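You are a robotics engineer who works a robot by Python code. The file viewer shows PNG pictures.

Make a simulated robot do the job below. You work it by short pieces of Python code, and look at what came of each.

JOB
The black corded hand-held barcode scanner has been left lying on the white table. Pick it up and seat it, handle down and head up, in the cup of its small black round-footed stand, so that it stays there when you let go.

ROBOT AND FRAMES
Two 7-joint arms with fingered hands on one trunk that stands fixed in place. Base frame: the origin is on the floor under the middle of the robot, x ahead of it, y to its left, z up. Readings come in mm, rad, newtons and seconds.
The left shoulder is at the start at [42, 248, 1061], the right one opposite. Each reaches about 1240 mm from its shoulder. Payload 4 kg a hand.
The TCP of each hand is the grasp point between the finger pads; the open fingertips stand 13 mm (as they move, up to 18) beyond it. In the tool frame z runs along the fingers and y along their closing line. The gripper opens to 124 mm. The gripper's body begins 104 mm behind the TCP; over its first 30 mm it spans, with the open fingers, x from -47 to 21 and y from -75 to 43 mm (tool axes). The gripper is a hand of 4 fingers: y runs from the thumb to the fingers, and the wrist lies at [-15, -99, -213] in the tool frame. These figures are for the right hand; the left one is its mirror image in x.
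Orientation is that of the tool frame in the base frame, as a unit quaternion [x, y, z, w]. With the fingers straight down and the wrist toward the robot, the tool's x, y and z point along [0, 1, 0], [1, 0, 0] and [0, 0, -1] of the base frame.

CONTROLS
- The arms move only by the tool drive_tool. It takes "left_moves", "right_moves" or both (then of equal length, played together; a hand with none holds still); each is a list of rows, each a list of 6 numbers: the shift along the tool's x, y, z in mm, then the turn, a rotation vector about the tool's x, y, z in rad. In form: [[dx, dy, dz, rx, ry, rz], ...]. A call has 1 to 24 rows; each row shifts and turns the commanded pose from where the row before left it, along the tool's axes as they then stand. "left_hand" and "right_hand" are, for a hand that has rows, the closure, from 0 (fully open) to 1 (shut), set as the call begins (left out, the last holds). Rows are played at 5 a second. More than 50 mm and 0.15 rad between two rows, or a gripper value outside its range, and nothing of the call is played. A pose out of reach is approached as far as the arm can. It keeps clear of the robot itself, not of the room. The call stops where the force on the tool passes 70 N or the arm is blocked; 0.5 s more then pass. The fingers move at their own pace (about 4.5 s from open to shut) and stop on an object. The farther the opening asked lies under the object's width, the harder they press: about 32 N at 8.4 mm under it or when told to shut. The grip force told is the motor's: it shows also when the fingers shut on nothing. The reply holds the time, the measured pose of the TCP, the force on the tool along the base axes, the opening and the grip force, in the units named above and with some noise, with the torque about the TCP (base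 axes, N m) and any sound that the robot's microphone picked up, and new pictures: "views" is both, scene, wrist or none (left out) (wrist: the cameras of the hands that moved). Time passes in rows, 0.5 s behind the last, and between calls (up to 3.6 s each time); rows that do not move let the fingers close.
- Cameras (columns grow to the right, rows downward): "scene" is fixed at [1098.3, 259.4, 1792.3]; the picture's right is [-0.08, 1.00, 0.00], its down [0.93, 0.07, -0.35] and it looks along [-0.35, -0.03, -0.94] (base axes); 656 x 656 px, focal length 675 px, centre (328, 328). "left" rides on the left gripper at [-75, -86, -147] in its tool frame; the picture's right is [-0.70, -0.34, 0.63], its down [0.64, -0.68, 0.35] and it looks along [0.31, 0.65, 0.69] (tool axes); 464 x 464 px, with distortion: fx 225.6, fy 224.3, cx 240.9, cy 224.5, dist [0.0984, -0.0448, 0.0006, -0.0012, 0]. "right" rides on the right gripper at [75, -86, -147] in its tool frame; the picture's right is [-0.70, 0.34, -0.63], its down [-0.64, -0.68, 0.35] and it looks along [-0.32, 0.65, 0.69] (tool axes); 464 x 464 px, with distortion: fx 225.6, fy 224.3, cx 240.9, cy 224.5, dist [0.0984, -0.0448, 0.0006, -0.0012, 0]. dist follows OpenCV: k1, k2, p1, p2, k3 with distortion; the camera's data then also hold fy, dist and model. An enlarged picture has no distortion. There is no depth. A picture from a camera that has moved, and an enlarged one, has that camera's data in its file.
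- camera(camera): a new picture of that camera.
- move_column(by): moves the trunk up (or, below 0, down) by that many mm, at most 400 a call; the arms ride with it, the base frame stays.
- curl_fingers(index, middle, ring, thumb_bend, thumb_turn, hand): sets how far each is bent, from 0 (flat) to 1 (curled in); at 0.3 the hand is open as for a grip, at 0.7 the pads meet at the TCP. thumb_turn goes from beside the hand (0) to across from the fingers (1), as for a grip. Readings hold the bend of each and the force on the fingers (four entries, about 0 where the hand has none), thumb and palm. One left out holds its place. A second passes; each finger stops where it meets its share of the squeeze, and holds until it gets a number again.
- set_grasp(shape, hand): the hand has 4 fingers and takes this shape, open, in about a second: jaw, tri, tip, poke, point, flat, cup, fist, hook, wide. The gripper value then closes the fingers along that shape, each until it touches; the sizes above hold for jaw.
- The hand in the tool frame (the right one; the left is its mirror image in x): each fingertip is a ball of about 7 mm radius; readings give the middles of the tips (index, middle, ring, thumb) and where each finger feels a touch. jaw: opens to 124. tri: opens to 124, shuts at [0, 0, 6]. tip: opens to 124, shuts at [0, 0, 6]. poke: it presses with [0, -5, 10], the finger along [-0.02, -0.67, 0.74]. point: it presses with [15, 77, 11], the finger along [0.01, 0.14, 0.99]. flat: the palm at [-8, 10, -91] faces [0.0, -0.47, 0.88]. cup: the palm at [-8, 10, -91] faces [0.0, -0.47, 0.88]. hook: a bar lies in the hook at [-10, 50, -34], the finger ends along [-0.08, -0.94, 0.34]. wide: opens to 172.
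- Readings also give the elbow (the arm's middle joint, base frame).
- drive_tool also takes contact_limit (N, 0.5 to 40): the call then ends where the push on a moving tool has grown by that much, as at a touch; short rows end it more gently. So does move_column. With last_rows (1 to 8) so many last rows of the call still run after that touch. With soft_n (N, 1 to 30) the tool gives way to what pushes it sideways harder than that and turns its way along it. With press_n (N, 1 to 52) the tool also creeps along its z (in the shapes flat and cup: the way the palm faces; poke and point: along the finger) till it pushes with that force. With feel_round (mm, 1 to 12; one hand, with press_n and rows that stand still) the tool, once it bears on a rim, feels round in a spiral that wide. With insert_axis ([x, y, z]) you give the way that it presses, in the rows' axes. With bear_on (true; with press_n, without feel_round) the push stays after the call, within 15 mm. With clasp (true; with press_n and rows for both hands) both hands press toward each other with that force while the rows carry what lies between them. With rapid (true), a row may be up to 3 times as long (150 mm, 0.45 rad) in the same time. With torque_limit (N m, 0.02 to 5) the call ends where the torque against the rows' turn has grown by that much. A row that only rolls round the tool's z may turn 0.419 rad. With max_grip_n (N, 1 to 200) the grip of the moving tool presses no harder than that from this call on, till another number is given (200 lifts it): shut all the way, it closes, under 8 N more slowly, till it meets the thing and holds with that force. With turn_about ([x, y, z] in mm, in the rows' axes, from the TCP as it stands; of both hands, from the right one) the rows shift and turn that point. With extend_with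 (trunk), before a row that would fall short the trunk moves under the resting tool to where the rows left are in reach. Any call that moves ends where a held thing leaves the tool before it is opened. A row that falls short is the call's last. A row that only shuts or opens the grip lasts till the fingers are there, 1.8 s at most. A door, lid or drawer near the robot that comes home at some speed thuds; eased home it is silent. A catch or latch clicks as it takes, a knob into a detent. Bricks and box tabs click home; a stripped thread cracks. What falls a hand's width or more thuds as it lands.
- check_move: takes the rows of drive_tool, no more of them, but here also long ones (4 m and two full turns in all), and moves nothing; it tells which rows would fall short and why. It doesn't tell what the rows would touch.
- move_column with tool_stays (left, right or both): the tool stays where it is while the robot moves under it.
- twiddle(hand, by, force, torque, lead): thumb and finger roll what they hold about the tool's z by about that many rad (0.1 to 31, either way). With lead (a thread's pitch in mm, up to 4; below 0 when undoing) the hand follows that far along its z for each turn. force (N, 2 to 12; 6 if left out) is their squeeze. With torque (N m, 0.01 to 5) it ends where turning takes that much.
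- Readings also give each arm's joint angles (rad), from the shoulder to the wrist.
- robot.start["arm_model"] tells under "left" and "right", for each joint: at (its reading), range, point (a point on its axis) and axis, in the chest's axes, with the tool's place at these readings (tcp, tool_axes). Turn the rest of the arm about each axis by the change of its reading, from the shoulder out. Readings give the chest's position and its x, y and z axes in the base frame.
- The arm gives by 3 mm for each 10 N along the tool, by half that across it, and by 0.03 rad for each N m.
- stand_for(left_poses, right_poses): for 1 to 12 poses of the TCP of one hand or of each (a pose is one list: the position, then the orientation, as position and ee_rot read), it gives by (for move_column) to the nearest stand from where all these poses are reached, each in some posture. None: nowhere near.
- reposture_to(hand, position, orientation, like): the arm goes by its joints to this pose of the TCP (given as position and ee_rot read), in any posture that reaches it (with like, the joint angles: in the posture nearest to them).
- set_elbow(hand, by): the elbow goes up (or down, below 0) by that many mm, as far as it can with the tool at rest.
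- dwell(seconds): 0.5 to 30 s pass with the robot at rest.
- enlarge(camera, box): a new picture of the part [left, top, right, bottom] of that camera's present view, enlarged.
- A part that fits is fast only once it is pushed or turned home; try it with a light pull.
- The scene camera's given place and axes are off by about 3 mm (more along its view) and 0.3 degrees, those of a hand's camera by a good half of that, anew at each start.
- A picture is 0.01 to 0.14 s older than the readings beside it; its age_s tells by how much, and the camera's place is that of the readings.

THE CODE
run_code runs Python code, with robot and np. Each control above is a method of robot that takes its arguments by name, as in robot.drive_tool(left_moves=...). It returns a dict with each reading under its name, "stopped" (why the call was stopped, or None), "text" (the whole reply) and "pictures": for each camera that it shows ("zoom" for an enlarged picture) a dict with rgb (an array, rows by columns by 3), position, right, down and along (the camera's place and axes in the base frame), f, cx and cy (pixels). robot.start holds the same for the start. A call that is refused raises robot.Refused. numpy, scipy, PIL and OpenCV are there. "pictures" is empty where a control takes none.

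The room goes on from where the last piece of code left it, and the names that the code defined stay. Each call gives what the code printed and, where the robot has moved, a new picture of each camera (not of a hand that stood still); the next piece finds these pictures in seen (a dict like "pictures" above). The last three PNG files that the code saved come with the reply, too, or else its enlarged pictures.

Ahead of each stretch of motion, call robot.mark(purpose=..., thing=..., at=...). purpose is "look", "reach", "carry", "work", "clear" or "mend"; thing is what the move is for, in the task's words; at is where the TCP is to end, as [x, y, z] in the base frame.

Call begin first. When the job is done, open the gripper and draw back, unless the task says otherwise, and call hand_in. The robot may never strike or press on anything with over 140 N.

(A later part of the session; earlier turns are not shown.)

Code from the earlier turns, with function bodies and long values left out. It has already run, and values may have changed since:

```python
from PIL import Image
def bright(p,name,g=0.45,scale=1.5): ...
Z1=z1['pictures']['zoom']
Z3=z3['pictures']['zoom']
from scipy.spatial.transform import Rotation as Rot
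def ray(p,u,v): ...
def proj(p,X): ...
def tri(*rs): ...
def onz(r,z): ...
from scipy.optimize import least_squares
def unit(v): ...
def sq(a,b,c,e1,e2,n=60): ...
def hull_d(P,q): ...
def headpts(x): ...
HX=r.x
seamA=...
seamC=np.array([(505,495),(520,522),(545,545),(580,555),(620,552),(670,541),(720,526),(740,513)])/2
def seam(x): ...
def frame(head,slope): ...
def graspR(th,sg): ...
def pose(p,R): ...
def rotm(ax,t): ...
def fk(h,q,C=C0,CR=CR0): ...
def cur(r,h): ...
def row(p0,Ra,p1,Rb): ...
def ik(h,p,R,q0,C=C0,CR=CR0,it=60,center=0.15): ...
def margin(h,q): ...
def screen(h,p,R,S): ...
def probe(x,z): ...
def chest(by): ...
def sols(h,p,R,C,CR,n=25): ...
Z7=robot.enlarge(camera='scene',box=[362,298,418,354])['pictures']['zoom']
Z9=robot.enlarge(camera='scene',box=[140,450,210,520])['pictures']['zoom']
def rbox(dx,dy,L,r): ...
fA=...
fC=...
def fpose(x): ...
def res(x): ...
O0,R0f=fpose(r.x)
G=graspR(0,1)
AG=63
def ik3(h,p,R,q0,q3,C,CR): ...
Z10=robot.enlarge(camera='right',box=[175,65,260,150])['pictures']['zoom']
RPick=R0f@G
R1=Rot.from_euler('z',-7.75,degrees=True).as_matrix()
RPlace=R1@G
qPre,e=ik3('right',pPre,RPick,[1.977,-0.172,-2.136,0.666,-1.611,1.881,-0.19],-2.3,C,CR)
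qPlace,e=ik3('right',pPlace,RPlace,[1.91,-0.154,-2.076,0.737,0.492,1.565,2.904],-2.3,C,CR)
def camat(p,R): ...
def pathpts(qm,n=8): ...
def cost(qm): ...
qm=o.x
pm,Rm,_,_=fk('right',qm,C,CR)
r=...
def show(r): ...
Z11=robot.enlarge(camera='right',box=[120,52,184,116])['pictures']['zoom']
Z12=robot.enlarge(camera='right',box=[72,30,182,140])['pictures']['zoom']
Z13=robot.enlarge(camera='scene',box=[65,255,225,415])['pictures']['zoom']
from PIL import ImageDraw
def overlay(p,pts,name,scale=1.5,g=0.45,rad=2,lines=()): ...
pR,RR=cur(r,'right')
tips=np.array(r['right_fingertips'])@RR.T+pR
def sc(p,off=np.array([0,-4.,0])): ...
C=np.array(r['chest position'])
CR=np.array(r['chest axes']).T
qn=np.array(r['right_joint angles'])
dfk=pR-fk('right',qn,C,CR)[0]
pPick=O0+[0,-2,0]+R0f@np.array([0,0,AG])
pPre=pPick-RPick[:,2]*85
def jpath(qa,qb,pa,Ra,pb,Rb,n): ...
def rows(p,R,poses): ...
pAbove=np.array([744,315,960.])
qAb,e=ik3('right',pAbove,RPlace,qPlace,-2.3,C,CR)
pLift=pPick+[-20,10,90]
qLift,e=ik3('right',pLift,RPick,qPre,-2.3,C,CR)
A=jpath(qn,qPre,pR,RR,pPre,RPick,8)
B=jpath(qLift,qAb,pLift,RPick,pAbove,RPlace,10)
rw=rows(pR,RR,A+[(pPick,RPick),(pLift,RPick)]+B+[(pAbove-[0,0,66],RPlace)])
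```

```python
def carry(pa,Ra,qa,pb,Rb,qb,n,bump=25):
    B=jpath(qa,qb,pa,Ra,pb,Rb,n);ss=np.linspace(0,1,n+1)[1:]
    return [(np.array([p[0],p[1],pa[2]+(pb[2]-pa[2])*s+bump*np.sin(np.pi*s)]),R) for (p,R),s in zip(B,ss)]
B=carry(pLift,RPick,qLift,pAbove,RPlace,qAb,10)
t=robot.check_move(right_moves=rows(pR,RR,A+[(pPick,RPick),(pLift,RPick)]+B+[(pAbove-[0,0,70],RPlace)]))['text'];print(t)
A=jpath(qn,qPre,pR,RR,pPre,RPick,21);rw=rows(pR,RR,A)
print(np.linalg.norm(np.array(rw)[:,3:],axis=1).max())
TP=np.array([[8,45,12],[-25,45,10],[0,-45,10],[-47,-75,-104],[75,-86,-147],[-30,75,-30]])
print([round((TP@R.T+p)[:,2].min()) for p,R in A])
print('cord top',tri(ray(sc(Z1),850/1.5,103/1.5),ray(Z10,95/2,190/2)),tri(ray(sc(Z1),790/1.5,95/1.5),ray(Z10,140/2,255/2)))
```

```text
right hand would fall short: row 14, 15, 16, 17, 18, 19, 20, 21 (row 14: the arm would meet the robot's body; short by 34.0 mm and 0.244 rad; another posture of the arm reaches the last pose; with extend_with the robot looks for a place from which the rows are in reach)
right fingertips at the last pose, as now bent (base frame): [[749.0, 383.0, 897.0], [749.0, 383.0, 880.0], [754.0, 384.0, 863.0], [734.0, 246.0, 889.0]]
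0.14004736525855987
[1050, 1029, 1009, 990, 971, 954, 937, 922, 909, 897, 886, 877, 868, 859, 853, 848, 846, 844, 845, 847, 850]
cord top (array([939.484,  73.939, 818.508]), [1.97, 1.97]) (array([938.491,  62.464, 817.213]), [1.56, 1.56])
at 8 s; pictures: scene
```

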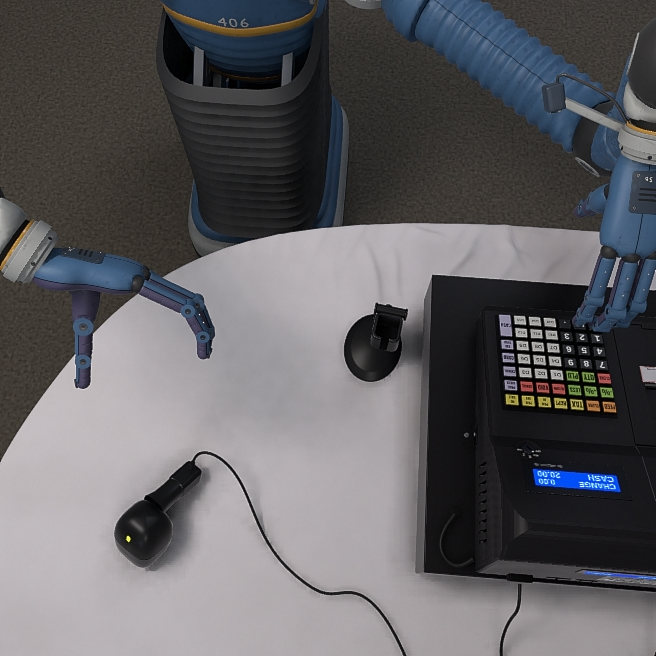

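```python
# scanner points in its own frame (x back, y side, z along the handle from the foot's end)
HP,_=headpts(HX);HP=HP[::37];HP=HP[HP[:,2]>750]
SP=np.vstack([(HP-O0)@R0f,rbox(31,31,44,5)[::40],[[33,0,11]]])
SPt=(SP-[0,0,AG])@G
cupc=np.array([742.5,315.5,866.])
def clear(p,R):
    W=np.vstack([SPt,TP])@R.T+p
    L=(W-cupc)@R1
    d=np.linalg.norm(np.maximum(0,np.maximum(np.array([-42,-29,-112])-L,L-np.array([23,29,0]))),axis=1).min()
    return W[:,2].min()-755,d
def jpath2(qa,qb,pa,Ra,pb,Rb,n,dq,ss=None):
    Fa=fk('right',qa,C,CR);Fb=fk('right',qb,C,CR);out=[]
    ra=Rot.from_matrix(Ra@Fa[1].T).as_rotvec();rb=Rot.from_matrix(Rb@Fb[1].T).as_rotvec()
    for s in (np.linspace(0,1,n+1)[1:] if ss is None else ss):
        p,R,_,_=fk('right',qa+(qb-qa)*s+np.sin(np.pi*s)*np.array(dq),C,CR)
        out.append((p+(1-s)*(pa-Fa[0])+s*(pb-Fb[0]),Rot.from_rotvec((1-s)*ra+s*rb).as_matrix()@R))
    return out
A8=jpath(qn,qPre,pR,RR,pPre,RPick,6)
pLift=pPick+[-15,8,60];qLift,e=ik3('right',pLift-dfk,RPick,qPre,-2.3,C,CR)
pAbove=cupc+[0,0,AG+22];qAb,e=ik3('right',pAbove-dfk,RPlace,qPlace,-2.3,C,CR)
for dq in ([0.08,0,0,0,0,0,0],[0.1,0,0,0,0,-.3,0],[0.15,0.08,0,.2,0,-.4,0],[0.22,0.15,0,.35,0,-.6,0],[0.12,0.05,0,.1,0,-.5,0]):
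    B=jpath2(qLift,qAb,pLift,RPick,pAbove,RPlace,12,dq)
    t=robot.check_move(right_moves=rows(pR,RR,A8+[(pPick,RPick),(pLift,RPick)]+B+[(pAbove-[0,0,64],RPlace)]))['text']
    print(dq,t.split('\n')[0]);print([tuple(int(v) for v in clear(*b)) for b in B]);print([b[0].round().tolist() for b in B[1::2]])
```

```text
[0.08, 0, 0, 0, 0, 0, 0] every row is in reach
[(44, 240), (33, 231), (23, 203), (13, 156), (8, 109), (11, 65), (24, 29), (48, 14), (64, 0), (79, 0), (102, 0), (133, 22)]
[[956.0, 63.0, 845.0], [907.0, 107.0, 838.0], [845.0, 158.0, 837.0], [783.0, 217.0, 853.0], [742.0, 273.0, 893.0], [742.0, 316.0, 951.0]]
[0.1, 0, 0, 0, 0, -0.3, 0] every row is in reach
[(44, 242), (34, 236), (23, 200), (11, 153), (0, 116), (-3, 92), (4, 68), (29, 11), (65, 0), (77, 1), (100, 0), (133, 22)]
[[983.0, 85.0, 848.0], [953.0, 145.0, 844.0], [897.0, 203.0, 840.0], [824.0, 258.0, 850.0], [762.0, 300.0, 890.0], [742.0, 316.0, 951.0]]
[0.15, 0.08, 0, 0.2, 0, -0.4, 0] every row is in reach
[(38, 239), (24, 234), (9, 204), (-6, 153), (-18, 107), (-21, 73), (-10, 55), (16, 16), (53, 0), (70, 0), (97, 0), (133, 22)]
[[974.0, 77.0, 838.0], [933.0, 128.0, 828.0], [872.0, 179.0, 822.0], [803.0, 237.0, 835.0], [751.0, 289.0, 883.0], [742.0, 316.0, 951.0]]
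[0.22, 0.15, 0, 0.35, 0, -0.6, 0] every row is in reach
[(41, 241), (30, 236), (19, 208), (6, 156), (-5, 112), (-11, 80), (-5, 63), (18, 26), (58, 0), (73, 0), (98, 0), (133, 22)]
[[978.0, 78.0, 845.0], [936.0, 127.0, 843.0], [875.0, 172.0, 838.0], [807.0, 229.0, 844.0], [755.0, 288.0, 885.0], [742.0, 316.0, 951.0]]
[0.12, 0.05, 0, 0.1, 0, -0.5, 0] every row is in reach
[(39, 243), (26, 241), (13, 207), (0, 164), (-14, 132), (-20, 115), (-14, 72), (10, 9), (51, 0), (69, 0), (96, 0), (133, 22)]
[[993.0, 89.0, 841.0], [970.0, 150.0, 836.0], [917.0, 205.0, 829.0], [842.0, 260.0, 837.0], [771.0, 304.0, 881.0], [742.0, 316.0, 951.0]]
at 8 s; pictures: scene
```

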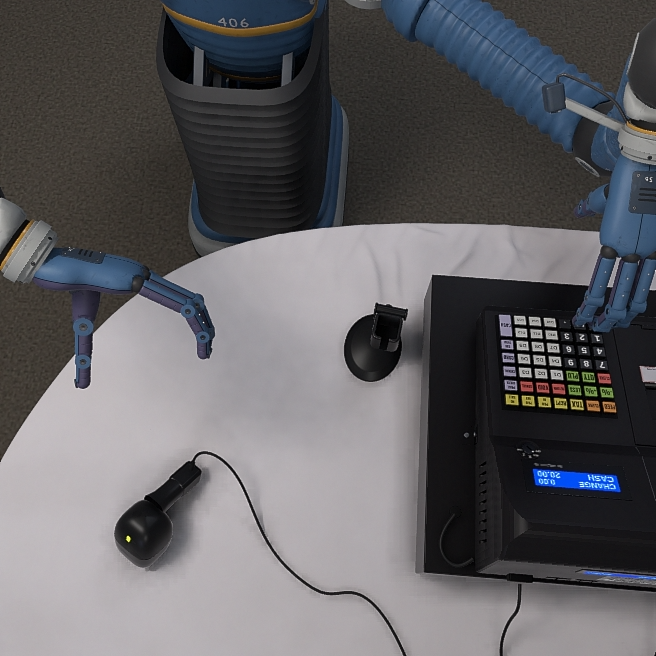

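```python
pAbove=cupc+[0,-10,AG+35];qAb,e=ik3('right',pAbove-dfk,RPlace,qPlace,-2.3,C,CR)
for dq in ([0.17,0,0,0,0,0,0],[0.18,0.03,0,0,0,-.3,0],[0.26,0.12,0,.2,0,-.4,0],[0.33,0.2,0,.35,0,-.5,0]):
    B=jpath2(qLift,qAb,pLift,RPick,pAbove,RPlace,14,dq)
    t=robot.check_move(right_moves=rows(pR,RR,A8+[(pPick,RPick),(pLift,RPick)]+B+[(cupc+[0,0,AG-42],RPlace)]))['text']
    print(dq,t.split('\n')[0]);print([tuple(int(v) for v in clear(*b)) for b in B]);print([b[0].round().tolist() for b in B[1::2]])
```

```text
[0.17, 0, 0, 0, 0, 0, 0] every row is in reach
[(65, 246), (74, 243), (80, 219), (83, 190), (82, 151), (81, 116), (82, 88), (88, 71), (101, 50), (119, 36), (118, 23), (122, 14), (131, 20), (146, 35)]
[[963.0, 56.0, 882.0], [925.0, 91.0, 902.0], [875.0, 131.0, 911.0], [820.0, 177.0, 913.0], [769.0, 226.0, 919.0], [738.0, 272.0, 938.0], [742.0, 305.0, 964.0]]
[0.18, 0.03, 0, 0, 0, -0.3, 0] every row is in reach
[(64, 253), (73, 255), (80, 239), (82, 202), (79, 168), (74, 143), (71, 127), (73, 106), (84, 53), (103, 14), (119, 29), (121, 24), (130, 19), (146, 35)]
[[990.0, 65.0, 884.0], [974.0, 107.0, 909.0], [937.0, 152.0, 918.0], [880.0, 202.0, 916.0], [815.0, 250.0, 918.0], [762.0, 288.0, 935.0], [742.0, 305.0, 964.0]]
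[0.26, 0.12, 0, 0.2, 0, -0.4, 0] every row is in reach
[(66, 254), (76, 258), (85, 241), (88, 210), (86, 174), (81, 145), (77, 124), (79, 110), (89, 71), (108, 37), (124, 34), (124, 23), (132, 21), (146, 35)]
[[985.0, 55.0, 887.0], [960.0, 88.0, 915.0], [916.0, 126.0, 925.0], [859.0, 173.0, 923.0], [799.0, 227.0, 923.0], [754.0, 276.0, 939.0], [742.0, 305.0, 964.0]]
[0.33, 0.2, 0, 0.35, 0, -0.5, 0] every row is in reach
[(69, 257), (83, 263), (94, 247), (100, 223), (99, 188), (94, 159), (90, 139), (90, 125), (99, 92), (117, 59), (133, 47), (131, 30), (135, 24), (146, 35)]
[[982.0, 45.0, 894.0], [950.0, 71.0, 928.0], [901.0, 102.0, 941.0], [844.0, 147.0, 937.0], [789.0, 206.0, 934.0], [751.0, 266.0, 945.0], [742.0, 305.0, 964.0]]
at 8 s; pictures: scene
```

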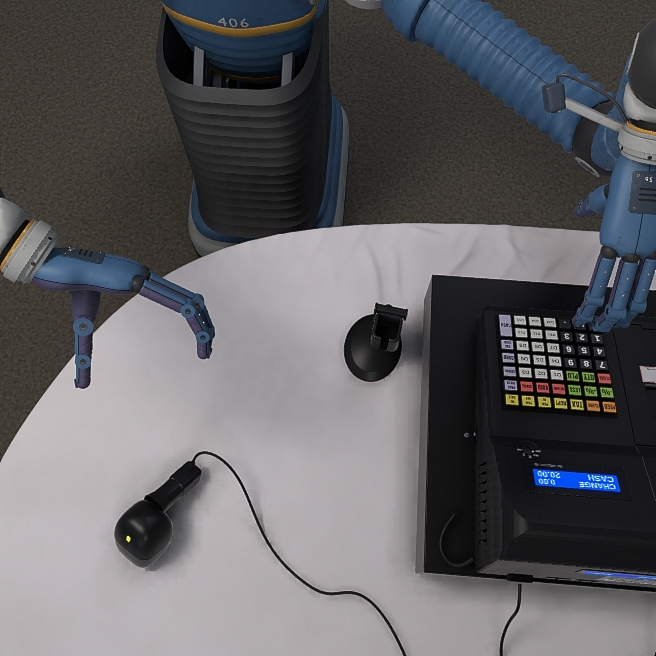

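```python
A=jpath2(qn,qPre,pR,RR,pPre,RPick,21,[0.03,0,0,0,0,0,0]);rw=rows(pR,RR,A)
robot.mark(purpose='reach',thing='barcode scanner',at=[float(v) for v in pPick])
r=robot.drive_tool(right_moves=rw,right_hand=0.45);show(r)
pR,RR=cur(r,'right');print(pR-pPre,Rot.from_matrix(RR@RPick.T).as_rotvec())
```

```text
stopped None
clock: 12.5
right_position: [970.3, 34.7, 872.9]
right_ee_rot: [0.938, -0.246, 0.238, 0.062]
right_ft_force: [0.6, 0.1, -0.8]
right_moment: [0.03, 0.04, -0.04]
right_grip_width: 68.2
right_gripper_force: 0.0
right_shape: jaw
right_bend: [0.48, 0.48, 0.48, 0.48, 1.0]
right_finger forces: [0.0, 0.0, 0.1, 0.0, 0.1, 0.0]
right_fingertips: [[8.5, 41.2, 4.8], [-8.9, 40.8, 4.7], [-25.0, 42.1, 0.3], [-0.2, -41.8, 5.0]]
right_joint angles: [2.244, -0.106, -2.007, 0.826, -1.599, 2.016, -0.171]
right_elbow: [560.7, -157.8, 1083.4]
right joints allow a turn about the tool's z of: [3.142, -2.967]
trunk travel left (down, up): [-105.0, 373.0]
chest position: [43.9, 5.1, 936.7]
chest axes: [[0.9439, -0.0013, -0.3304], [0.0, 1.0, -0.0041], [0.3304, 0.0038, 0.9438]]
[ 1.162 -0.55   2.049] [-0.001 -0.004  0.001]
at 12 s; pictures: scene, right
```

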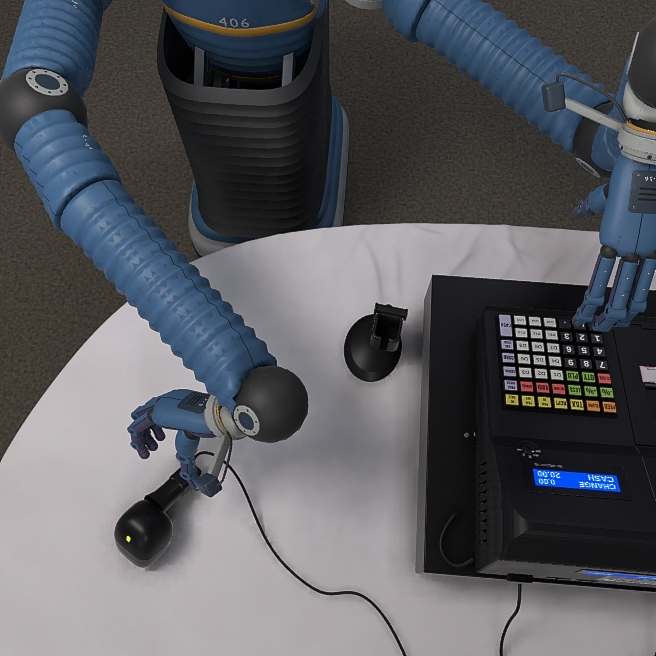

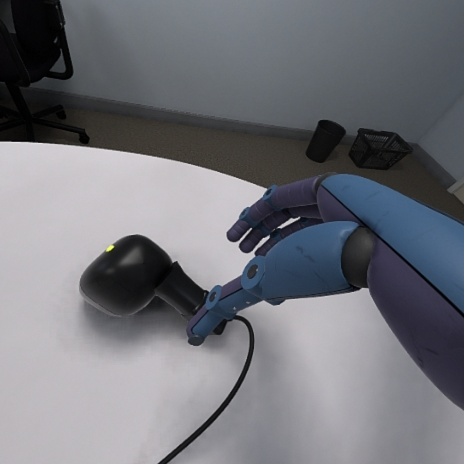

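```python
rPre=r
Z14=robot.enlarge(camera='right',box=[70,195,260,385])['pictures']['zoom']
Z15=robot.enlarge(camera='right',box=[145,250,245,350])['pictures']['zoom']
O1=O0+[0,-2,0]
def boxlines(O,R,dx=31,dy=30,z0=0,z1=44):
    c=np.array([[1,1],[1,-1],[-1,-1],[-1,1],[1,1]])*[dx/2,dy/2]
    L=[np.c_[c,np.full(5,z)]@R.T+O for z in (z0,z1)]
    L+=[np.array([[*k,z0],[*k,z1]])@R.T+O for k in c[:4]];return L
overlay(Z14,[[1034,-0.3,835.7],[1065,-19.7,831.5],pPick,pPick-R0f[:,1]*14],'a.png',scale=2,lines=boxlines(O1,R0f),rad=4)
overlay(Z15,[pPick,pPick-R0f[:,1]*14],'b.png',scale=2,lines=boxlines(O1,R0f),rad=4)
```

```text
at 12 s; pictures: a.png, b.png
```

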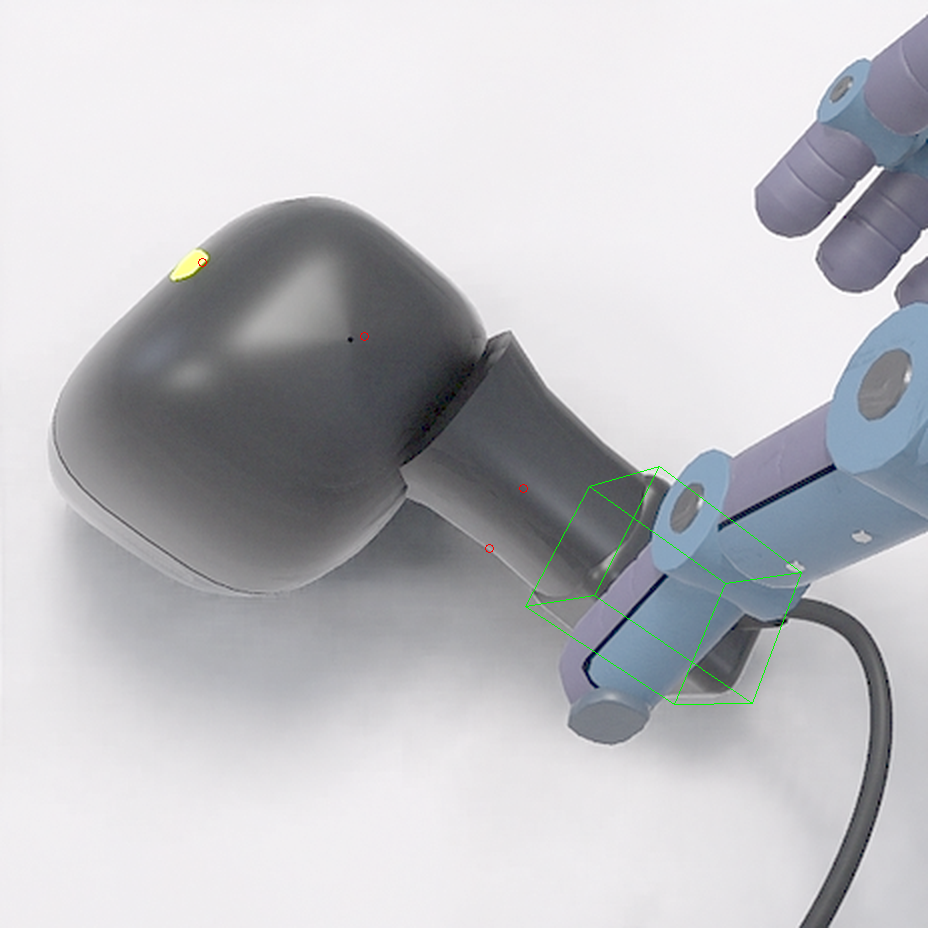

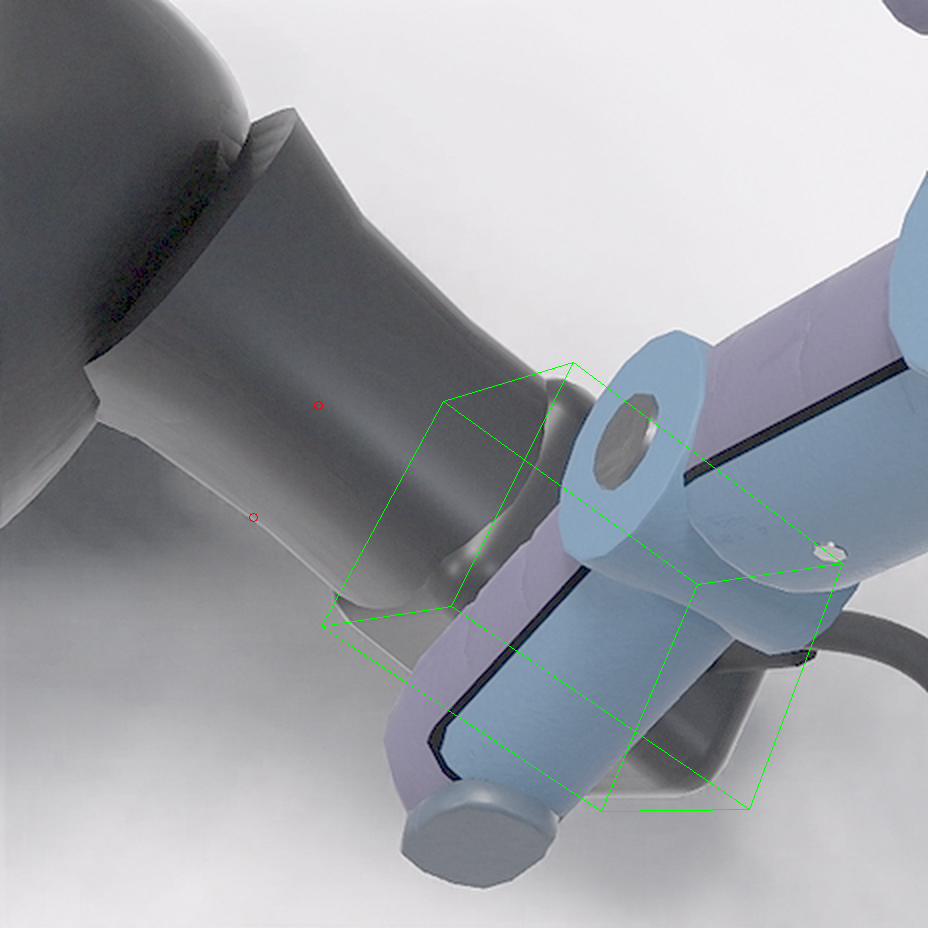

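```python
def corr(p,c):
    # c: shift (mm) and turn (rad) in the camera's own axes
    M=np.stack([p['right'],p['down'],p['along']],1);q=dict(p)
    q['position']=p['position']+M@c[:3];M2=M@Rot.from_rotvec(c[3:]).as_matrix()
    q['right'],q['down'],q['along']=M2.T;return q
f10=np.array([(320,366),(270,372),(220,382),(135,400),(114,420),(111,470),(115,525),(135,575),(155,612),(180,624),(260,606),(345,585)])/2
f15=np.array([(352,625),(400,663),(600,797),(680,794),(715,778),(745,725),(765,675),(560,379),(590,392)])/2
s10=np.array([(483,543),(500,577),(530,610),(570,633),(610,638),(660,630),(720,612),(765,592)])/2
s14=np.array([(54,430),(60,465),(80,495),(120,530),(170,565),(210,586),(250,593)])/2
se=lambda x,e:np.sign(x)*np.abs(x)**e
def seam_m(m):
    v=np.linspace(-np.pi,np.pi,200);h=m[3]*se(np.cos(v),m[5])
    return np.stack([m[0]+h*np.sin(m[2]),m[4]*se(np.sin(v),m[5]),m[1]+h*np.cos(m[2])],1)
def neck_m(m):
    v=np.linspace(-np.pi,np.pi,60)
    return np.concatenate([np.stack([m[0]+m[1]*se(np.cos(v),.7),m[2]*se(np.sin(v),.7),0*v+z],1) for z in (40,85)])
cupobs=[((214,180),(446,227)),((299,893),(335,742)),((433,918),(410,772)),((341,682),(620,717)),((480,712),(674,738))]
def mmpp(p,X): return np.linalg.norm(np.mean(np.atleast_2d(X),0)-p['position'])/p['f']
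def rp(p,X,uv): return (proj(p,X)[0]-np.array(uv))*mmpp(p,X)
def rs(p,X,uv): return hull_d(proj(p,X),np.array(uv))*mmpp(p,X)
def res(x):
    cs,ch=x[:6],x[6:12];O=x[12:15];R=frame(x[15],x[16])@Rot.from_euler('z',x[17],degrees=True).as_matrix();W=lambda P:np.atleast_2d(P)@R.T+O
    z1,z9,z7,z13=[corr(p,cs) for p in (Z1,Z9,Z7,Z13)];z3,z10,z11,z14,z15=[corr(p,ch) for p in (Z3,Z10,Z11,Z14,Z15)]
    F=W(rbox(*x[18:22]));pole=W([x[22],0,x[23]]);led=W([x[24],0,x[25]]);srb=W([x[18]/2,0,x[26]]);srt=W([x[27],0,x[26]]);SM=W(seam_m(x[28:34]));N=W(neck_m(x[34:37]))
    a=lambda *v:np.array(v)/1.5;c=lambda *v:np.array(v)/2
    o=[rp(z1,pole,a(346,577)),rp(z9,pole,a(81,932)),rp(z3,pole,c(636,310)),rp(z10,pole,c(671,307)),2*rp(z14,pole,c(350,339)),
       rp(z1,led,a(215,748)),rp(z14,led,c(189,265)),rp(z9,srb,a(720,263)),rp(z3,srb,c(237,448)),rp(z10,srb,c(194,455)),
       rp(z9,srt,a(743,180)),rp(z3,srt,c(231,410)),rp(z10,srt,c(196,394)),
       rs(z9,F,fA),rs(z3,F,fC),rs(z10,F,f10),1.5*rs(z15,F,f15),rs(z1,SM,seamA),rs(z3,SM,seamC),rs(z10,SM,s10),rs(z14,SM,s14),
       .5*rs(z9,N,a((400,412),(320,485),(560,678),(480,742))),.5*rs(z10,N,c((350,372),(420,356),(380,565),(440,549))),.5*rs(z15,N,c((480,330),(420,272),(290,548),(200,478))),
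       .5*rp(z13,tips[3],a(113,785)),.5*rp(z13,tips[0],a(845,612))]
    for u,v in cupobs: o.append([tri(ray(z7,*a(*u)),ray(z11,*c(*v)))[1][0]*0+ (lambda r1,r2:(r1[0]-r2[0])@unit(np.cross(r1[1],r2[1])))(ray(z7,*a(*u)),ray(z11,*c(*v)))*.7])
    o+=[.6*cs/np.array([3,3,5,.005,.005,.005]),.6*ch/np.array([1.5,1.5,2.5,.003,.003,.003])]
    return np.concatenate(o)
x0=np.r_[np.zeros(12),O1,-29.4,28.2,0,31,30,44,5,19,111.7,-1.8,141.8,11.5,31.5,-28,109,-.12,36,36.8,.66,0,15,14]
xs=np.r_[[1,1,1,.002,.002,.002]*2,np.ones(18),.02,1,1,.05,1,1,1]
o=least_squares(res,x0,x_scale=xs,loss='soft_l1');BX=o.x
print('cams',BX[:6],BX[6:12]);print('pose',BX[12:18]);print('foot',BX[18:22],'pole,led',BX[22:26],'sr',BX[26:28],'seam',BX[28:34],'neck',BX[34:]);print(o.fun.std(),np.abs(o.fun).max())
CS,CH=BX[:6],BX[6:12]
for u,v in cupobs: print(tri(ray(corr(Z7,CS),u[0]/1.5,u[1]/1.5),ray(corr(Z11,CH),v[0]/2,v[1]/2)))
```

```text
cams [  2.687  -2.802 -18.983   0.001  -0.003  -0.01 ] [ -1.637  -1.615 -12.994   0.003   0.011  -0.001]
pose [957.588  46.197 771.431 -27.911  28.982  -1.425]
foot [30.987 33.22  46.631  7.887] pole,led [ 17.462 114.693   0.899 145.866] sr [12.112 32.1  ] seam [-27.344 112.521  -0.026  37.325  39.026   0.658] neck [-1.477 20.351 13.116]
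1.0115883427248926 4.265096888025977
(array([701.524, 299.666, 848.75 ]), [0.13, 0.13])
(array([756.41 , 312.624, 817.695]), [0.21, 0.21])
(array([758.868, 324.356, 820.46 ]), [0.41, 0.41])
(array([751.548, 312.952, 859.759]), [0.02, 0.02])
(array([753.189, 324.931, 859.982]), [0.09, 0.09])
at 12 s; pictures: none, as the robot has not moved
```

```python
o=least_squares(res,x0,x_scale=xs);BX=o.x
print('cams',BX[:6],BX[6:12]);print('pose',BX[12:18]);print('foot',BX[18:22],'pole,led',BX[22:26],'sr',BX[26:28],'seam',BX[28:34],'neck',BX[34:]);print(o.fun.std(),np.abs(o.fun).max())
i=0
for n,k in (('pole',10),('led',4),('srb',6),('srt',6),('f9',13),('f3',11),('f10',12),('f15',9),('s1',13),('s3',8),('s10',8),('s14',7),('neck',12),('tips',4),('cup',5),('prior',12)):
    print(n,o.fun[i:i+k].round(1));i+=k
for p in (Z3,Z10,Z11,Z12,Z14,Z15): print({a:b for a,b in p.items() if a!='rgb'})
```

```text
cams [  4.129  -6.539 -16.02   -0.002  -0.005  -0.01 ] [ -1.025  -2.383 -11.079   0.001   0.01   -0.002]
pose [957.029  45.189 771.687 -27.868  28.881  -0.798]
foot [31.024 32.864 46.205  7.759] pole,led [ 17.346 114.202   1.4   145.4  ] sr [11.973 32.345] seam [-28.634 111.644  -0.061  36.85   38.325   0.668] neck [-0.852 18.185 13.746]
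0.9892060624961836 3.649564534852723
pole [-0.3  0.7 -0.4  0.6  0.4  0.7  0.6 -0.   1.2 -0. ]
led [ 1.3 -0.1 -0.8 -0.3]
srb [-0.2 -0.8 -0.   1.3  0.1  0.1]
srt [-0.4 -1.1  0.6  1.2  0.9 -0.1]
f9 [ 0.6  0.2 -0.9 -1.5  0.2 -0.2 -0.5 -0.2  0.1  1.   0.5 -0.6 -1.2]
f3 [ 0.1 -0.9  0.   1.5  0.3 -1.2 -0.3  0.  -0.9 -1.2  0.1]
f10 [ 0.1 -1.7 -0.8  0.6 -0.1 -1.  -0.3  0.9  1.1  0.4  0.5  1.8]
f15 [-0.3 -1.8  1.1  0.8  0.4 -0.1  0.2  0.8  1. ]
s1 [-2.  -1.7 -0.3  0.4  0.9  1.2  0.7 -0.4 -1.4 -1.   0.1  0.6  0.1]
s3 [-1.2  0.   0.3 -1.  -2.1 -1.4 -0.1  0. ]
s10 [-0.5  0.6  0.9  1.   0.4 -0.1 -0.1  0.5]
s14 [ 0.5  0.5  0.1  0.2  1.4  1.5 -0.1]
neck [ 1.4  1.8 -0.7 -1.6 -1.4 -1.9  1.3  1.7  1.2  2.  -1.3 -2. ]
tips [-0.1  0.6  0.3 -3.6]
cup [-0.1 -0.4 -0.7 -0.3 -0.1]
prior [ 0.8 -1.3 -1.9 -0.3 -0.6 -1.2 -0.4 -1.  -2.7  0.3  1.9 -0.3]
{'position': array([ 538.8,  -29.7, 1198.7]), 'right': array([ 0.336, -0.697,  0.633]), 'down': array([-0.682, -0.644, -0.347]), 'along': array([ 0.649, -0.315, -0.692]), 'f': 1183.9, 'cx': 493.7, 'cy': 642.1, 'age_s': 0.065}
{'position': array([ 538.1,  -29.5, 1079.5]), 'right': array([ 0.336, -0.694,  0.637]), 'down': array([-0.684, -0.645, -0.342]), 'along': array([ 0.648, -0.321, -0.691]), 'f': 1252.4, 'cx': 358.9, 'cy': 866.5, 'age_s': 0.096}
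{'position': array([ 776.9, -106. , 1128.8]), 'right': array([-0.063,  0.276,  0.959]), 'down': array([ 0.907, -0.385,  0.17 ]), 'along': array([ 0.416,  0.88 , -0.227]), 'f': 1689.2, 'cx': 871.4, 'cy': 1249.1, 'age_s': 0.089}
{'position': array([ 776.9, -106. , 1128.8]), 'right': array([-0.063,  0.276,  0.959]), 'down': array([ 0.907, -0.385,  0.17 ]), 'along': array([ 0.416,  0.88 , -0.227]), 'f': 992.7, 'cx': 710.1, 'cy': 821.6, 'age_s': 0.089}
{'position': array([1009.1,  111.1, 1037.9]), 'right': array([-0.962,  0.156,  0.225]), 'down': array([-0.015,  0.791, -0.612]), 'along': array([-0.274, -0.592, -0.758]), 'f': 565.7, 'cx': 413.4, 'cy': 74.1, 'age_s': 0.082}
{'position': array([1009.1,  111.1, 1037.9]), 'right': array([-0.962,  0.156,  0.225]), 'down': array([-0.015,  0.791, -0.612]), 'along': array([-0.274, -0.592, -0.758]), 'f': 1065.4, 'cx': 444.7, 'cy': -118.0, 'age_s': 0.082}
at 12 s; pictures: none, as the robot has not moved
```

```python
def seam_m(m):
    v=np.linspace(-np.pi,np.pi,200)
    return np.stack([0*v,m[7]*se(np.sin(v),m[8]),m[6]*se(np.cos(v),m[8])],1)@Rot.from_rotvec(m[3:6]).as_matrix().T+m[:3]
def neck_m(m):
    v=np.linspace(-np.pi,np.pi,60)
    return np.concatenate([np.stack([m[0]+m[4]*(z-63)+m[2]*se(np.cos(v),.7),m[1]+m[5]*(z-63)+m[3]*se(np.sin(v),.7),0*v+z],1) for z in (35,85)])
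def res(x):
    cs,ch=x[:6],x[6:12];O=x[12:15];R=frame(x[15],x[16])@Rot.from_euler('z',x[17],degrees=True).as_matrix();W=lambda P:np.atleast_2d(P)@R.T+O
    z1,z9,z7,z13=[corr(p,cs) for p in (Z1,Z9,Z7,Z13)];z3,z10,z11,z14,z15=[corr(p,ch) for p in (Z3,Z10,Z11,Z14,Z15)]
    F=W(rbox(*x[18:22]));pole=W(x[22:25]);led=W(x[25:28]);srb=W([x[18]/2,0,x[28]]);srt=W([x[29],0,x[28]]);SM=W(seam_m(x[30:39]));N=W(neck_m(x[39:45]))
    a=lambda *v:np.array(v)/1.5;c=lambda *v:np.array(v)/2
    o=[rp(z1,pole,a(346,577)),rp(z9,pole,a(81,932)),rp(z3,pole,c(636,310)),rp(z10,pole,c(671,307)),2*rp(z14,pole,c(350,339)),
       rp(z1,led,a(215,748)),rp(z14,led,c(189,265)),rp(z9,srb,a(720,263)),rp(z3,srb,c(237,448)),rp(z10,srb,c(194,455)),
       rp(z9,srt,a(743,180)),rp(z3,srt,c(231,410)),rp(z10,srt,c(196,394)),
       rs(z9,F,fA),rs(z3,F,fC),rs(z10,F,f10),1.5*rs(z15,F,f15),rs(z1,SM,seamA),rs(z3,SM,seamC),rs(z10,SM,s10),rs(z14,SM,s14),
       .5*rs(z9,N,a((400,412),(320,485),(560,678),(480,742))),.5*rs(z10,N,c((350,372),(420,356),(380,565),(440,549))),.5*rs(z15,N,c((480,330),(420,272),(290,548),(200,478))),
       .15*rp(z13,tips[3],a(113,785)),.15*rp(z13,tips[0],a(845,612))]
    for u,v in cupobs: o.append([(lambda r1,r2:(r1[0]-r2[0])@unit(np.cross(r1[1],r2[1])))(ray(z7,*a(*u)),ray(z11,*c(*v)))*.5])
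    o+=[.8*cs/np.array([3,3,5,.005,.005,.005]),.8*ch/np.array([1.5,1.5,2.5,.003,.003,.003])]
    return np.concatenate(o)
x0=np.r_[np.zeros(12),O1,-33,28.2,0,31,30,44,5,19,-7,111.7,-1.8,-9,141.8,11.5,31.5,-28,-7,109,0,-.12,0,36,36.8,.66,0,-2,15,14,0,-.08]
xs=np.r_[[1,1,1,.002,.002,.002]*2,np.ones(21),.02,.02,.02,1,1,.05,1,1,1,1,.02,.02]
o=least_squares(res,x0,x_scale=xs);BX=o.x
print('cams',BX[:6],BX[6:12]);print('pose',BX[12:18]);print('foot',BX[18:22],'pole,led',BX[22:28],'sr',BX[28:30],'seam',BX[30:39],'neck',BX[39:]);print(o.fun.std(),np.abs(o.fun).max())
i=0
for n,k in (('pole',10),('led',4),('srb',6),('srt',6),('f9',13),('f3',11),('f10',12),('f15',9),('s1',13),('s3',8),('s10',8),('s14',7),('neck',12),('tips',4),('cup',5),('prior',12)):
    print(n,o.fun[i:i+k].round(1));i+=k
CS,CH=BX[:6],BX[6:12]
for u,v in cupobs: print(tri(ray(corr(Z7,CS),u[0]/1.5,u[1]/1.5),ray(corr(Z11,CH),v[0]/2,v[1]/2)))
```

```text
cams [ 0.354  0.045 -5.866 -0.001 -0.003 -0.003] [-1.735 -0.54  -3.661 -0.     0.005 -0.003]
pose [959.612  44.489 763.602 -34.606  30.752   3.218]
foot [33.105 30.064 45.976  6.315] pole,led [ 15.256  -9.153 113.412  -5.85   -9.915 143.165] sr [12.554 32.524] seam [-33.605  -9.919 110.982  -0.015  -0.036   0.071  34.705  36.8     0.643] neck [-0.873 -0.096 17.054 14.266  0.03  -0.006]
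0.49925852035539564 1.723814819357614
pole [-0.1  0.4 -0.2  0.3  0.4  0.6  0.6 -0.5  0.5  0.7]
led [ 0.  0.  0. -0.]
srb [-0.  -0.1  0.1  0.2 -0.1 -1.2]
srt [-0.1 -0.5  0.2  1.   0.1 -0.4]
f9 [-0.4 -0.2 -0.   0.2  0.  -0.4 -0.3 -0.3  0.1  0.3  0.2  0.4  0.5]
f3 [ 0.5  0.6  0.7  0.9 -0.2  0.1  0.1 -0.4 -0.4 -0.8 -1.1]
f10 [-0.7 -0.6 -0.5 -0.6 -0.8 -0.5  0.2  0.1 -0.   0.6  0.7  0.5]
f15 [-0.1 -0.4  0.2 -0.3  0.3  0.8  0.3  0.4  0.4]
s1 [-0.4 -0.6  0.3  0.2  0.   0.2  0.2 -0.2 -0.7 -0.6 -0.8 -0.3 -0.1]
s3 [-0.   0.5  0.5 -0.3 -1.  -0.9 -0.1  0.5]
s10 [-0.3 -0.  -0.2  0.4  0.6  0.4 -0.4  1. ]
s14 [-0.9  0.4  0.8  0.8  0.4  0.2 -0.3]
neck [ 0.1 -0.1  0.2 -0.   0.  -0.   0.  -0.  -0.1  0.1 -0.2  0. ]
tips [-0.3 -0.3  0.1 -1.7]
cup [-0.1 -0.3 -0.5 -0.2 -0. ]
prior [ 0.1  0.  -0.9 -0.1 -0.5 -0.5 -0.9 -0.3 -1.2 -0.1  1.5 -0.8]
(array([709.396, 296.444, 851.249]), [0.14, 0.14])
(array([763.24 , 308.782, 820.784]), [0.27, 0.27])
(array([765.68 , 320.31 , 823.377]), [0.46, 0.46])
(array([758.397, 309.238, 861.954]), [0.16, 0.16])
(array([760.043, 321.007, 862.06 ]), [0.05, 0.05])
at 12 s; pictures: none, as the robot has not moved
```

```python
Os=BX[12:15];Rs=frame(BX[15],BX[16])@Rot.from_euler('z',2.0,degrees=True).as_matrix()
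AG=63.5
pPick=Os+Rs@np.array([2.5,0,AG]);RPick=Rs@G;pCmd,RCmd=pPre.copy(),R0f@G
def lin(pa,Ra,pb,Rb,ss):
    w=Rot.from_matrix(Ra.T@Rb).as_rotvec()
    return [(pa+(pb-pa)*s,Ra@Rot.from_rotvec(w*s).as_matrix()) for s in ss]
def go(poses,**k):
    global pCmd,RCmd,r,pR,RR
    r=robot.drive_tool(right_moves=rows(pCmd,RCmd,poses),**k);pR,RR=cur(r,'right')
    pCmd,RCmd=(np.array(poses[-1][0]),poses[-1][1]) if not r['stopped'] else (pR.copy(),RR.copy())
    show(r);print('err',pR-poses[-1][0],Rot.from_matrix(RR@poses[-1][1].T).as_rotvec())
P=lin(pCmd,RCmd,pPick,RPick,[.15,.35,.55,.73,.87,.96,1])
t=robot.check_move(right_moves=rows(pCmd,RCmd,P))['text'];print(pPick,t)
if t.startswith('every'):
    robot.mark(purpose='reach',thing='barcode scanner',at=[float(v) for v in pPick])
    go(P,right_hand=0.55)
    Z16=robot.enlarge(camera='right',box=[30,160,320,450])['pictures']['zoom']
    Rf=frame(BX[15],BX[16])@Rot.from_euler('z',BX[17],degrees=True).as_matrix()
    overlay(corr(Z16,CH),np.vstack([BX[22:28].reshape(2,3)@Rf.T+Os,np.array(r['right_fingertips'])@RR.T+pR]),'a.png',scale=2,lines=boxlines(Os,Rf,33,30,0,46),rad=4)
    Z17=robot.enlarge(camera='scene',box=[100,440,230,570])['pictures']['zoom'];bright(Z17,'b.png')
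```

```text
[1003.427   14.15   798.218] every row is in reach
right fingertips at the last pose, as now bent (base frame): [[991.0, -26.0, 798.0], [979.0, -17.0, 789.0], [965.0, -9.0, 785.0], [1031.0, 48.0, 796.0]]
stopped None
clock: 14.3
right_position: [1006.4, 15.4, 800.1]
right_ee_rot: [0.923, -0.279, 0.258, 0.063]
right_ft_force: [0.0, 0.5, 0.2]
right_moment: [0.02, 0.01, -0.03]
right_grip_width: 55.0
right_gripper_force: 0.1
right_shape: jaw
right_bend: [0.52, 0.52, 0.52, 0.53, 1.0]
right_finger forces: [0.1, 0.0, 0.0, 0.0, 0.1, 0.1]
right_fingertips: [[8.8, 34.8, 5.9], [-8.2, 35.2, 3.8], [-25.4, 36.0, 0.1], [0.5, -35.6, 5.3]]
right_joint angles: [2.084, -0.11, -1.878, 0.71, -1.824, 2.012, -0.141]
right_elbow: [579.9, -158.0, 1007.1]
right joints allow a turn about the tool's z of: [2.967, -2.967]
trunk travel left (down, up): [-105.0, 373.0]
chest position: [44.4, 5.3, 936.3]
chest axes: [[0.9435, -0.0014, -0.3313], [0.0, 1.0, -0.0043], [0.3313, 0.0041, 0.9435]]
err [2.973 1.25  1.882] [-0.002  0.001  0.007]
at 14 s; pictures: scene, right, a.png, b.png
```

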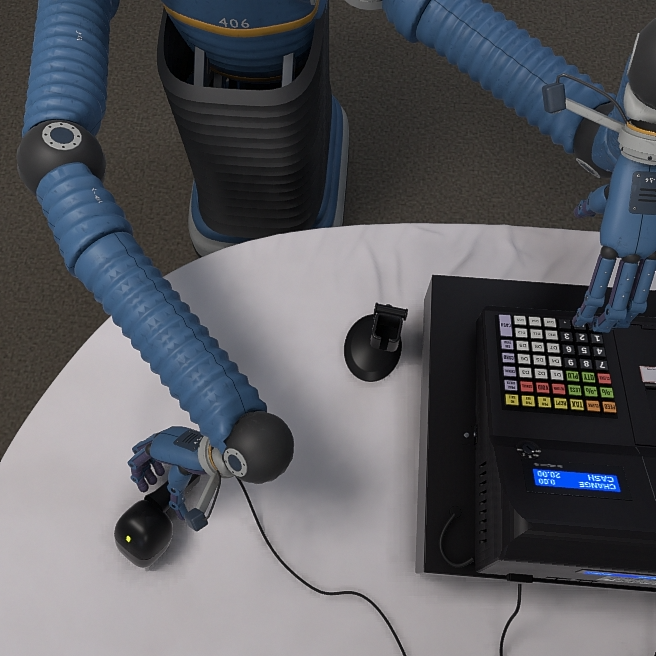

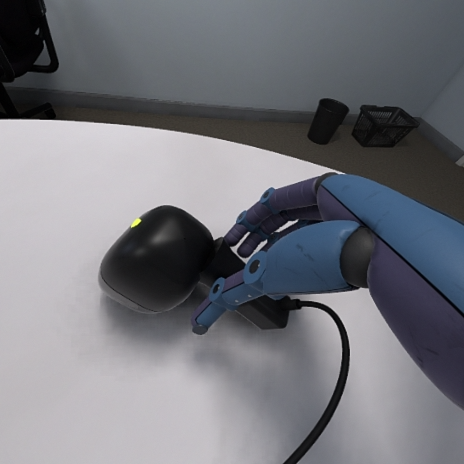

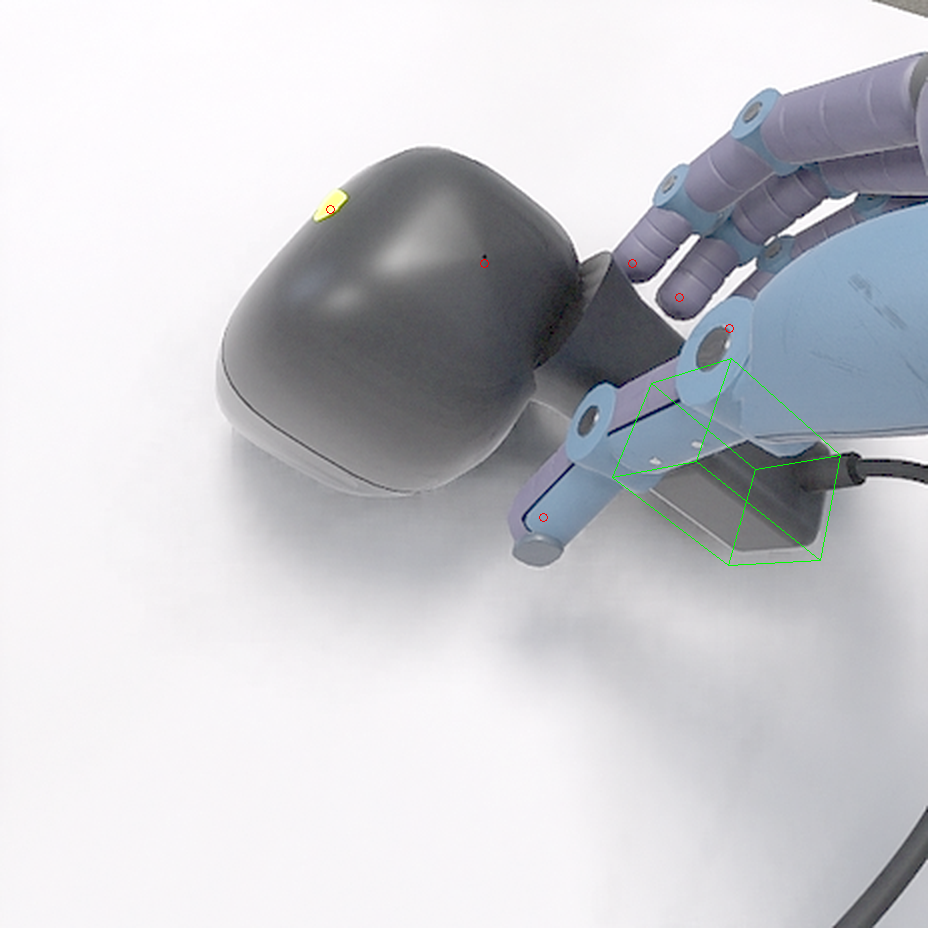

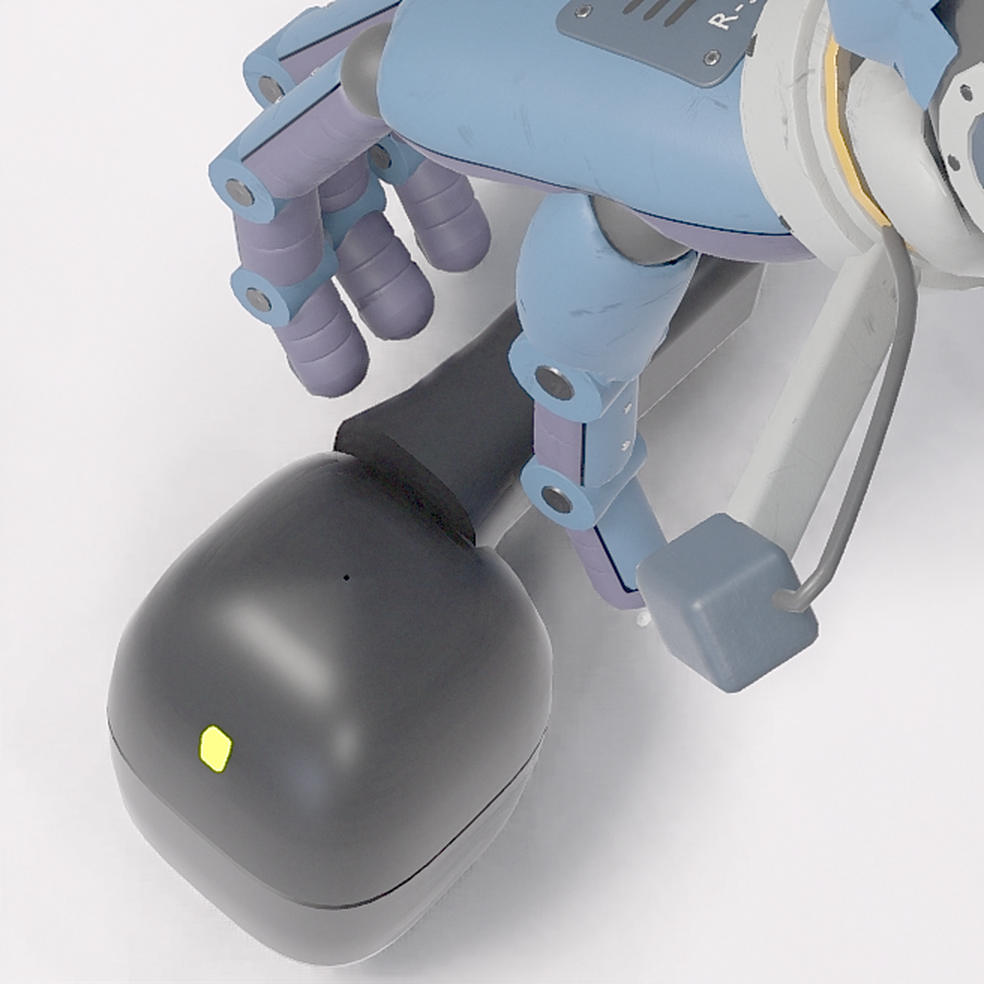

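```python
pG=pCmd+RCmd@np.array([-2,2.3,4.])
robot.mark(purpose='reach',thing='barcode scanner',at=[float(v) for v in pG])
go([(pG,RCmd)])
print(Rs.T@(pR-Os))
r=robot.curl_fingers(hand='right',index=0.7,middle=0.7,thumb_bend=0.7);show(r);pR,RR=cur(r,'right')
Z18=robot.enlarge(camera='right',box=[70,170,320,420])['pictures']['zoom']
overlay(corr(Z18,CH),np.vstack([BX[22:28].reshape(2,3)@Rf.T+Os,np.array(r['right_fingertips'])@RR.T+pR]),'a.png',scale=2,lines=boxlines(Os,Rf,33,30,0,46),rad=4)
Z17=robot.enlarge(camera='scene',box=[100,440,230,570])['pictures']['zoom'];bright(Z17,'b.png')
```

```text
stopped None
clock: 14.8
right_position: [1006.6, 12.7, 794.1]
right_ee_rot: [0.923, -0.279, 0.258, 0.063]
right_ft_force: [0.1, -0.9, 0.0]
right_moment: [0.0, -0.01, 0.01]
right_grip_width: 55.0
right_gripper_force: 0.0
right_shape: jaw
right_bend: [0.52, 0.52, 0.52, 0.53, 1.0]
right_finger forces: [0.0, 0.0, 0.0, 0.1, 0.0, 0.0]
right_fingertips: [[8.8, 34.8, 5.9], [-8.2, 35.2, 3.8], [-25.4, 36.0, 0.1], [0.5, -35.6, 5.3]]
right_joint angles: [2.08, -0.103, -1.88, 0.721, -1.824, 2.009, -0.134]
right_elbow: [584.1, -158.7, 1006.9]
right joints allow a turn about the tool's z of: [2.967, -2.967]
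trunk travel left (down, up): [-105.0, 373.0]
chest position: [44.9, 3.8, 936.1]
chest axes: [[0.9434, -0.0014, -0.3316], [0.0, 1.0, -0.0042], [0.3316, 0.0039, 0.9434]]
err [4.097 0.535 0.409] [-0.002  0.001  0.007]
[-2.813 -0.424 64.346]
stopped None
clock: 15.9
right_position: [1005.5, 13.3, 795.7]
right_ee_rot: [0.923, -0.279, 0.259, 0.064]
right_ft_force: [0.1, 0.8, 2.4]
right_mean force: [-0.41, 0.12, 1.17]
right_moment: [-0.08, 0.0, -0.02]
right_grip_width: 24.8
right_gripper_force: 20.6
right_shape: fingers
right_bend: [0.5, 0.51, 0.5, 0.7, 0.99]
right_finger forces: [11.2, 6.8, 1.8, 0.0, 20.9, 0.0]
right_fingertips: [[15.0, 32.8, 10.8], [-7.3, 32.2, 12.5], [-24.7, 38.4, 1.0], [6.6, -5.6, 6.3]]
right_touch: [[15.7, 30.7, 5.0], [-6.7, 27.7, 11.1], [-24.8, 34.3, -2.0], [6.9, 2.3, -1.6]]
right_joint angles: [2.08, -0.103, -1.88, 0.723, -1.822, 2.011, -0.134]
right_elbow: [584.1, -158.7, 1006.9]
trunk travel left (down, up): [-105.0, 373.0]
chest position: [44.5, 4.0, 936.1]
chest axes: [[0.9436, -0.0014, -0.3311], [-0.0001, 1.0, -0.0044], [0.3311, 0.0041, 0.9436]]
at 16 s; pictures: scene, right, a.png, b.png
```

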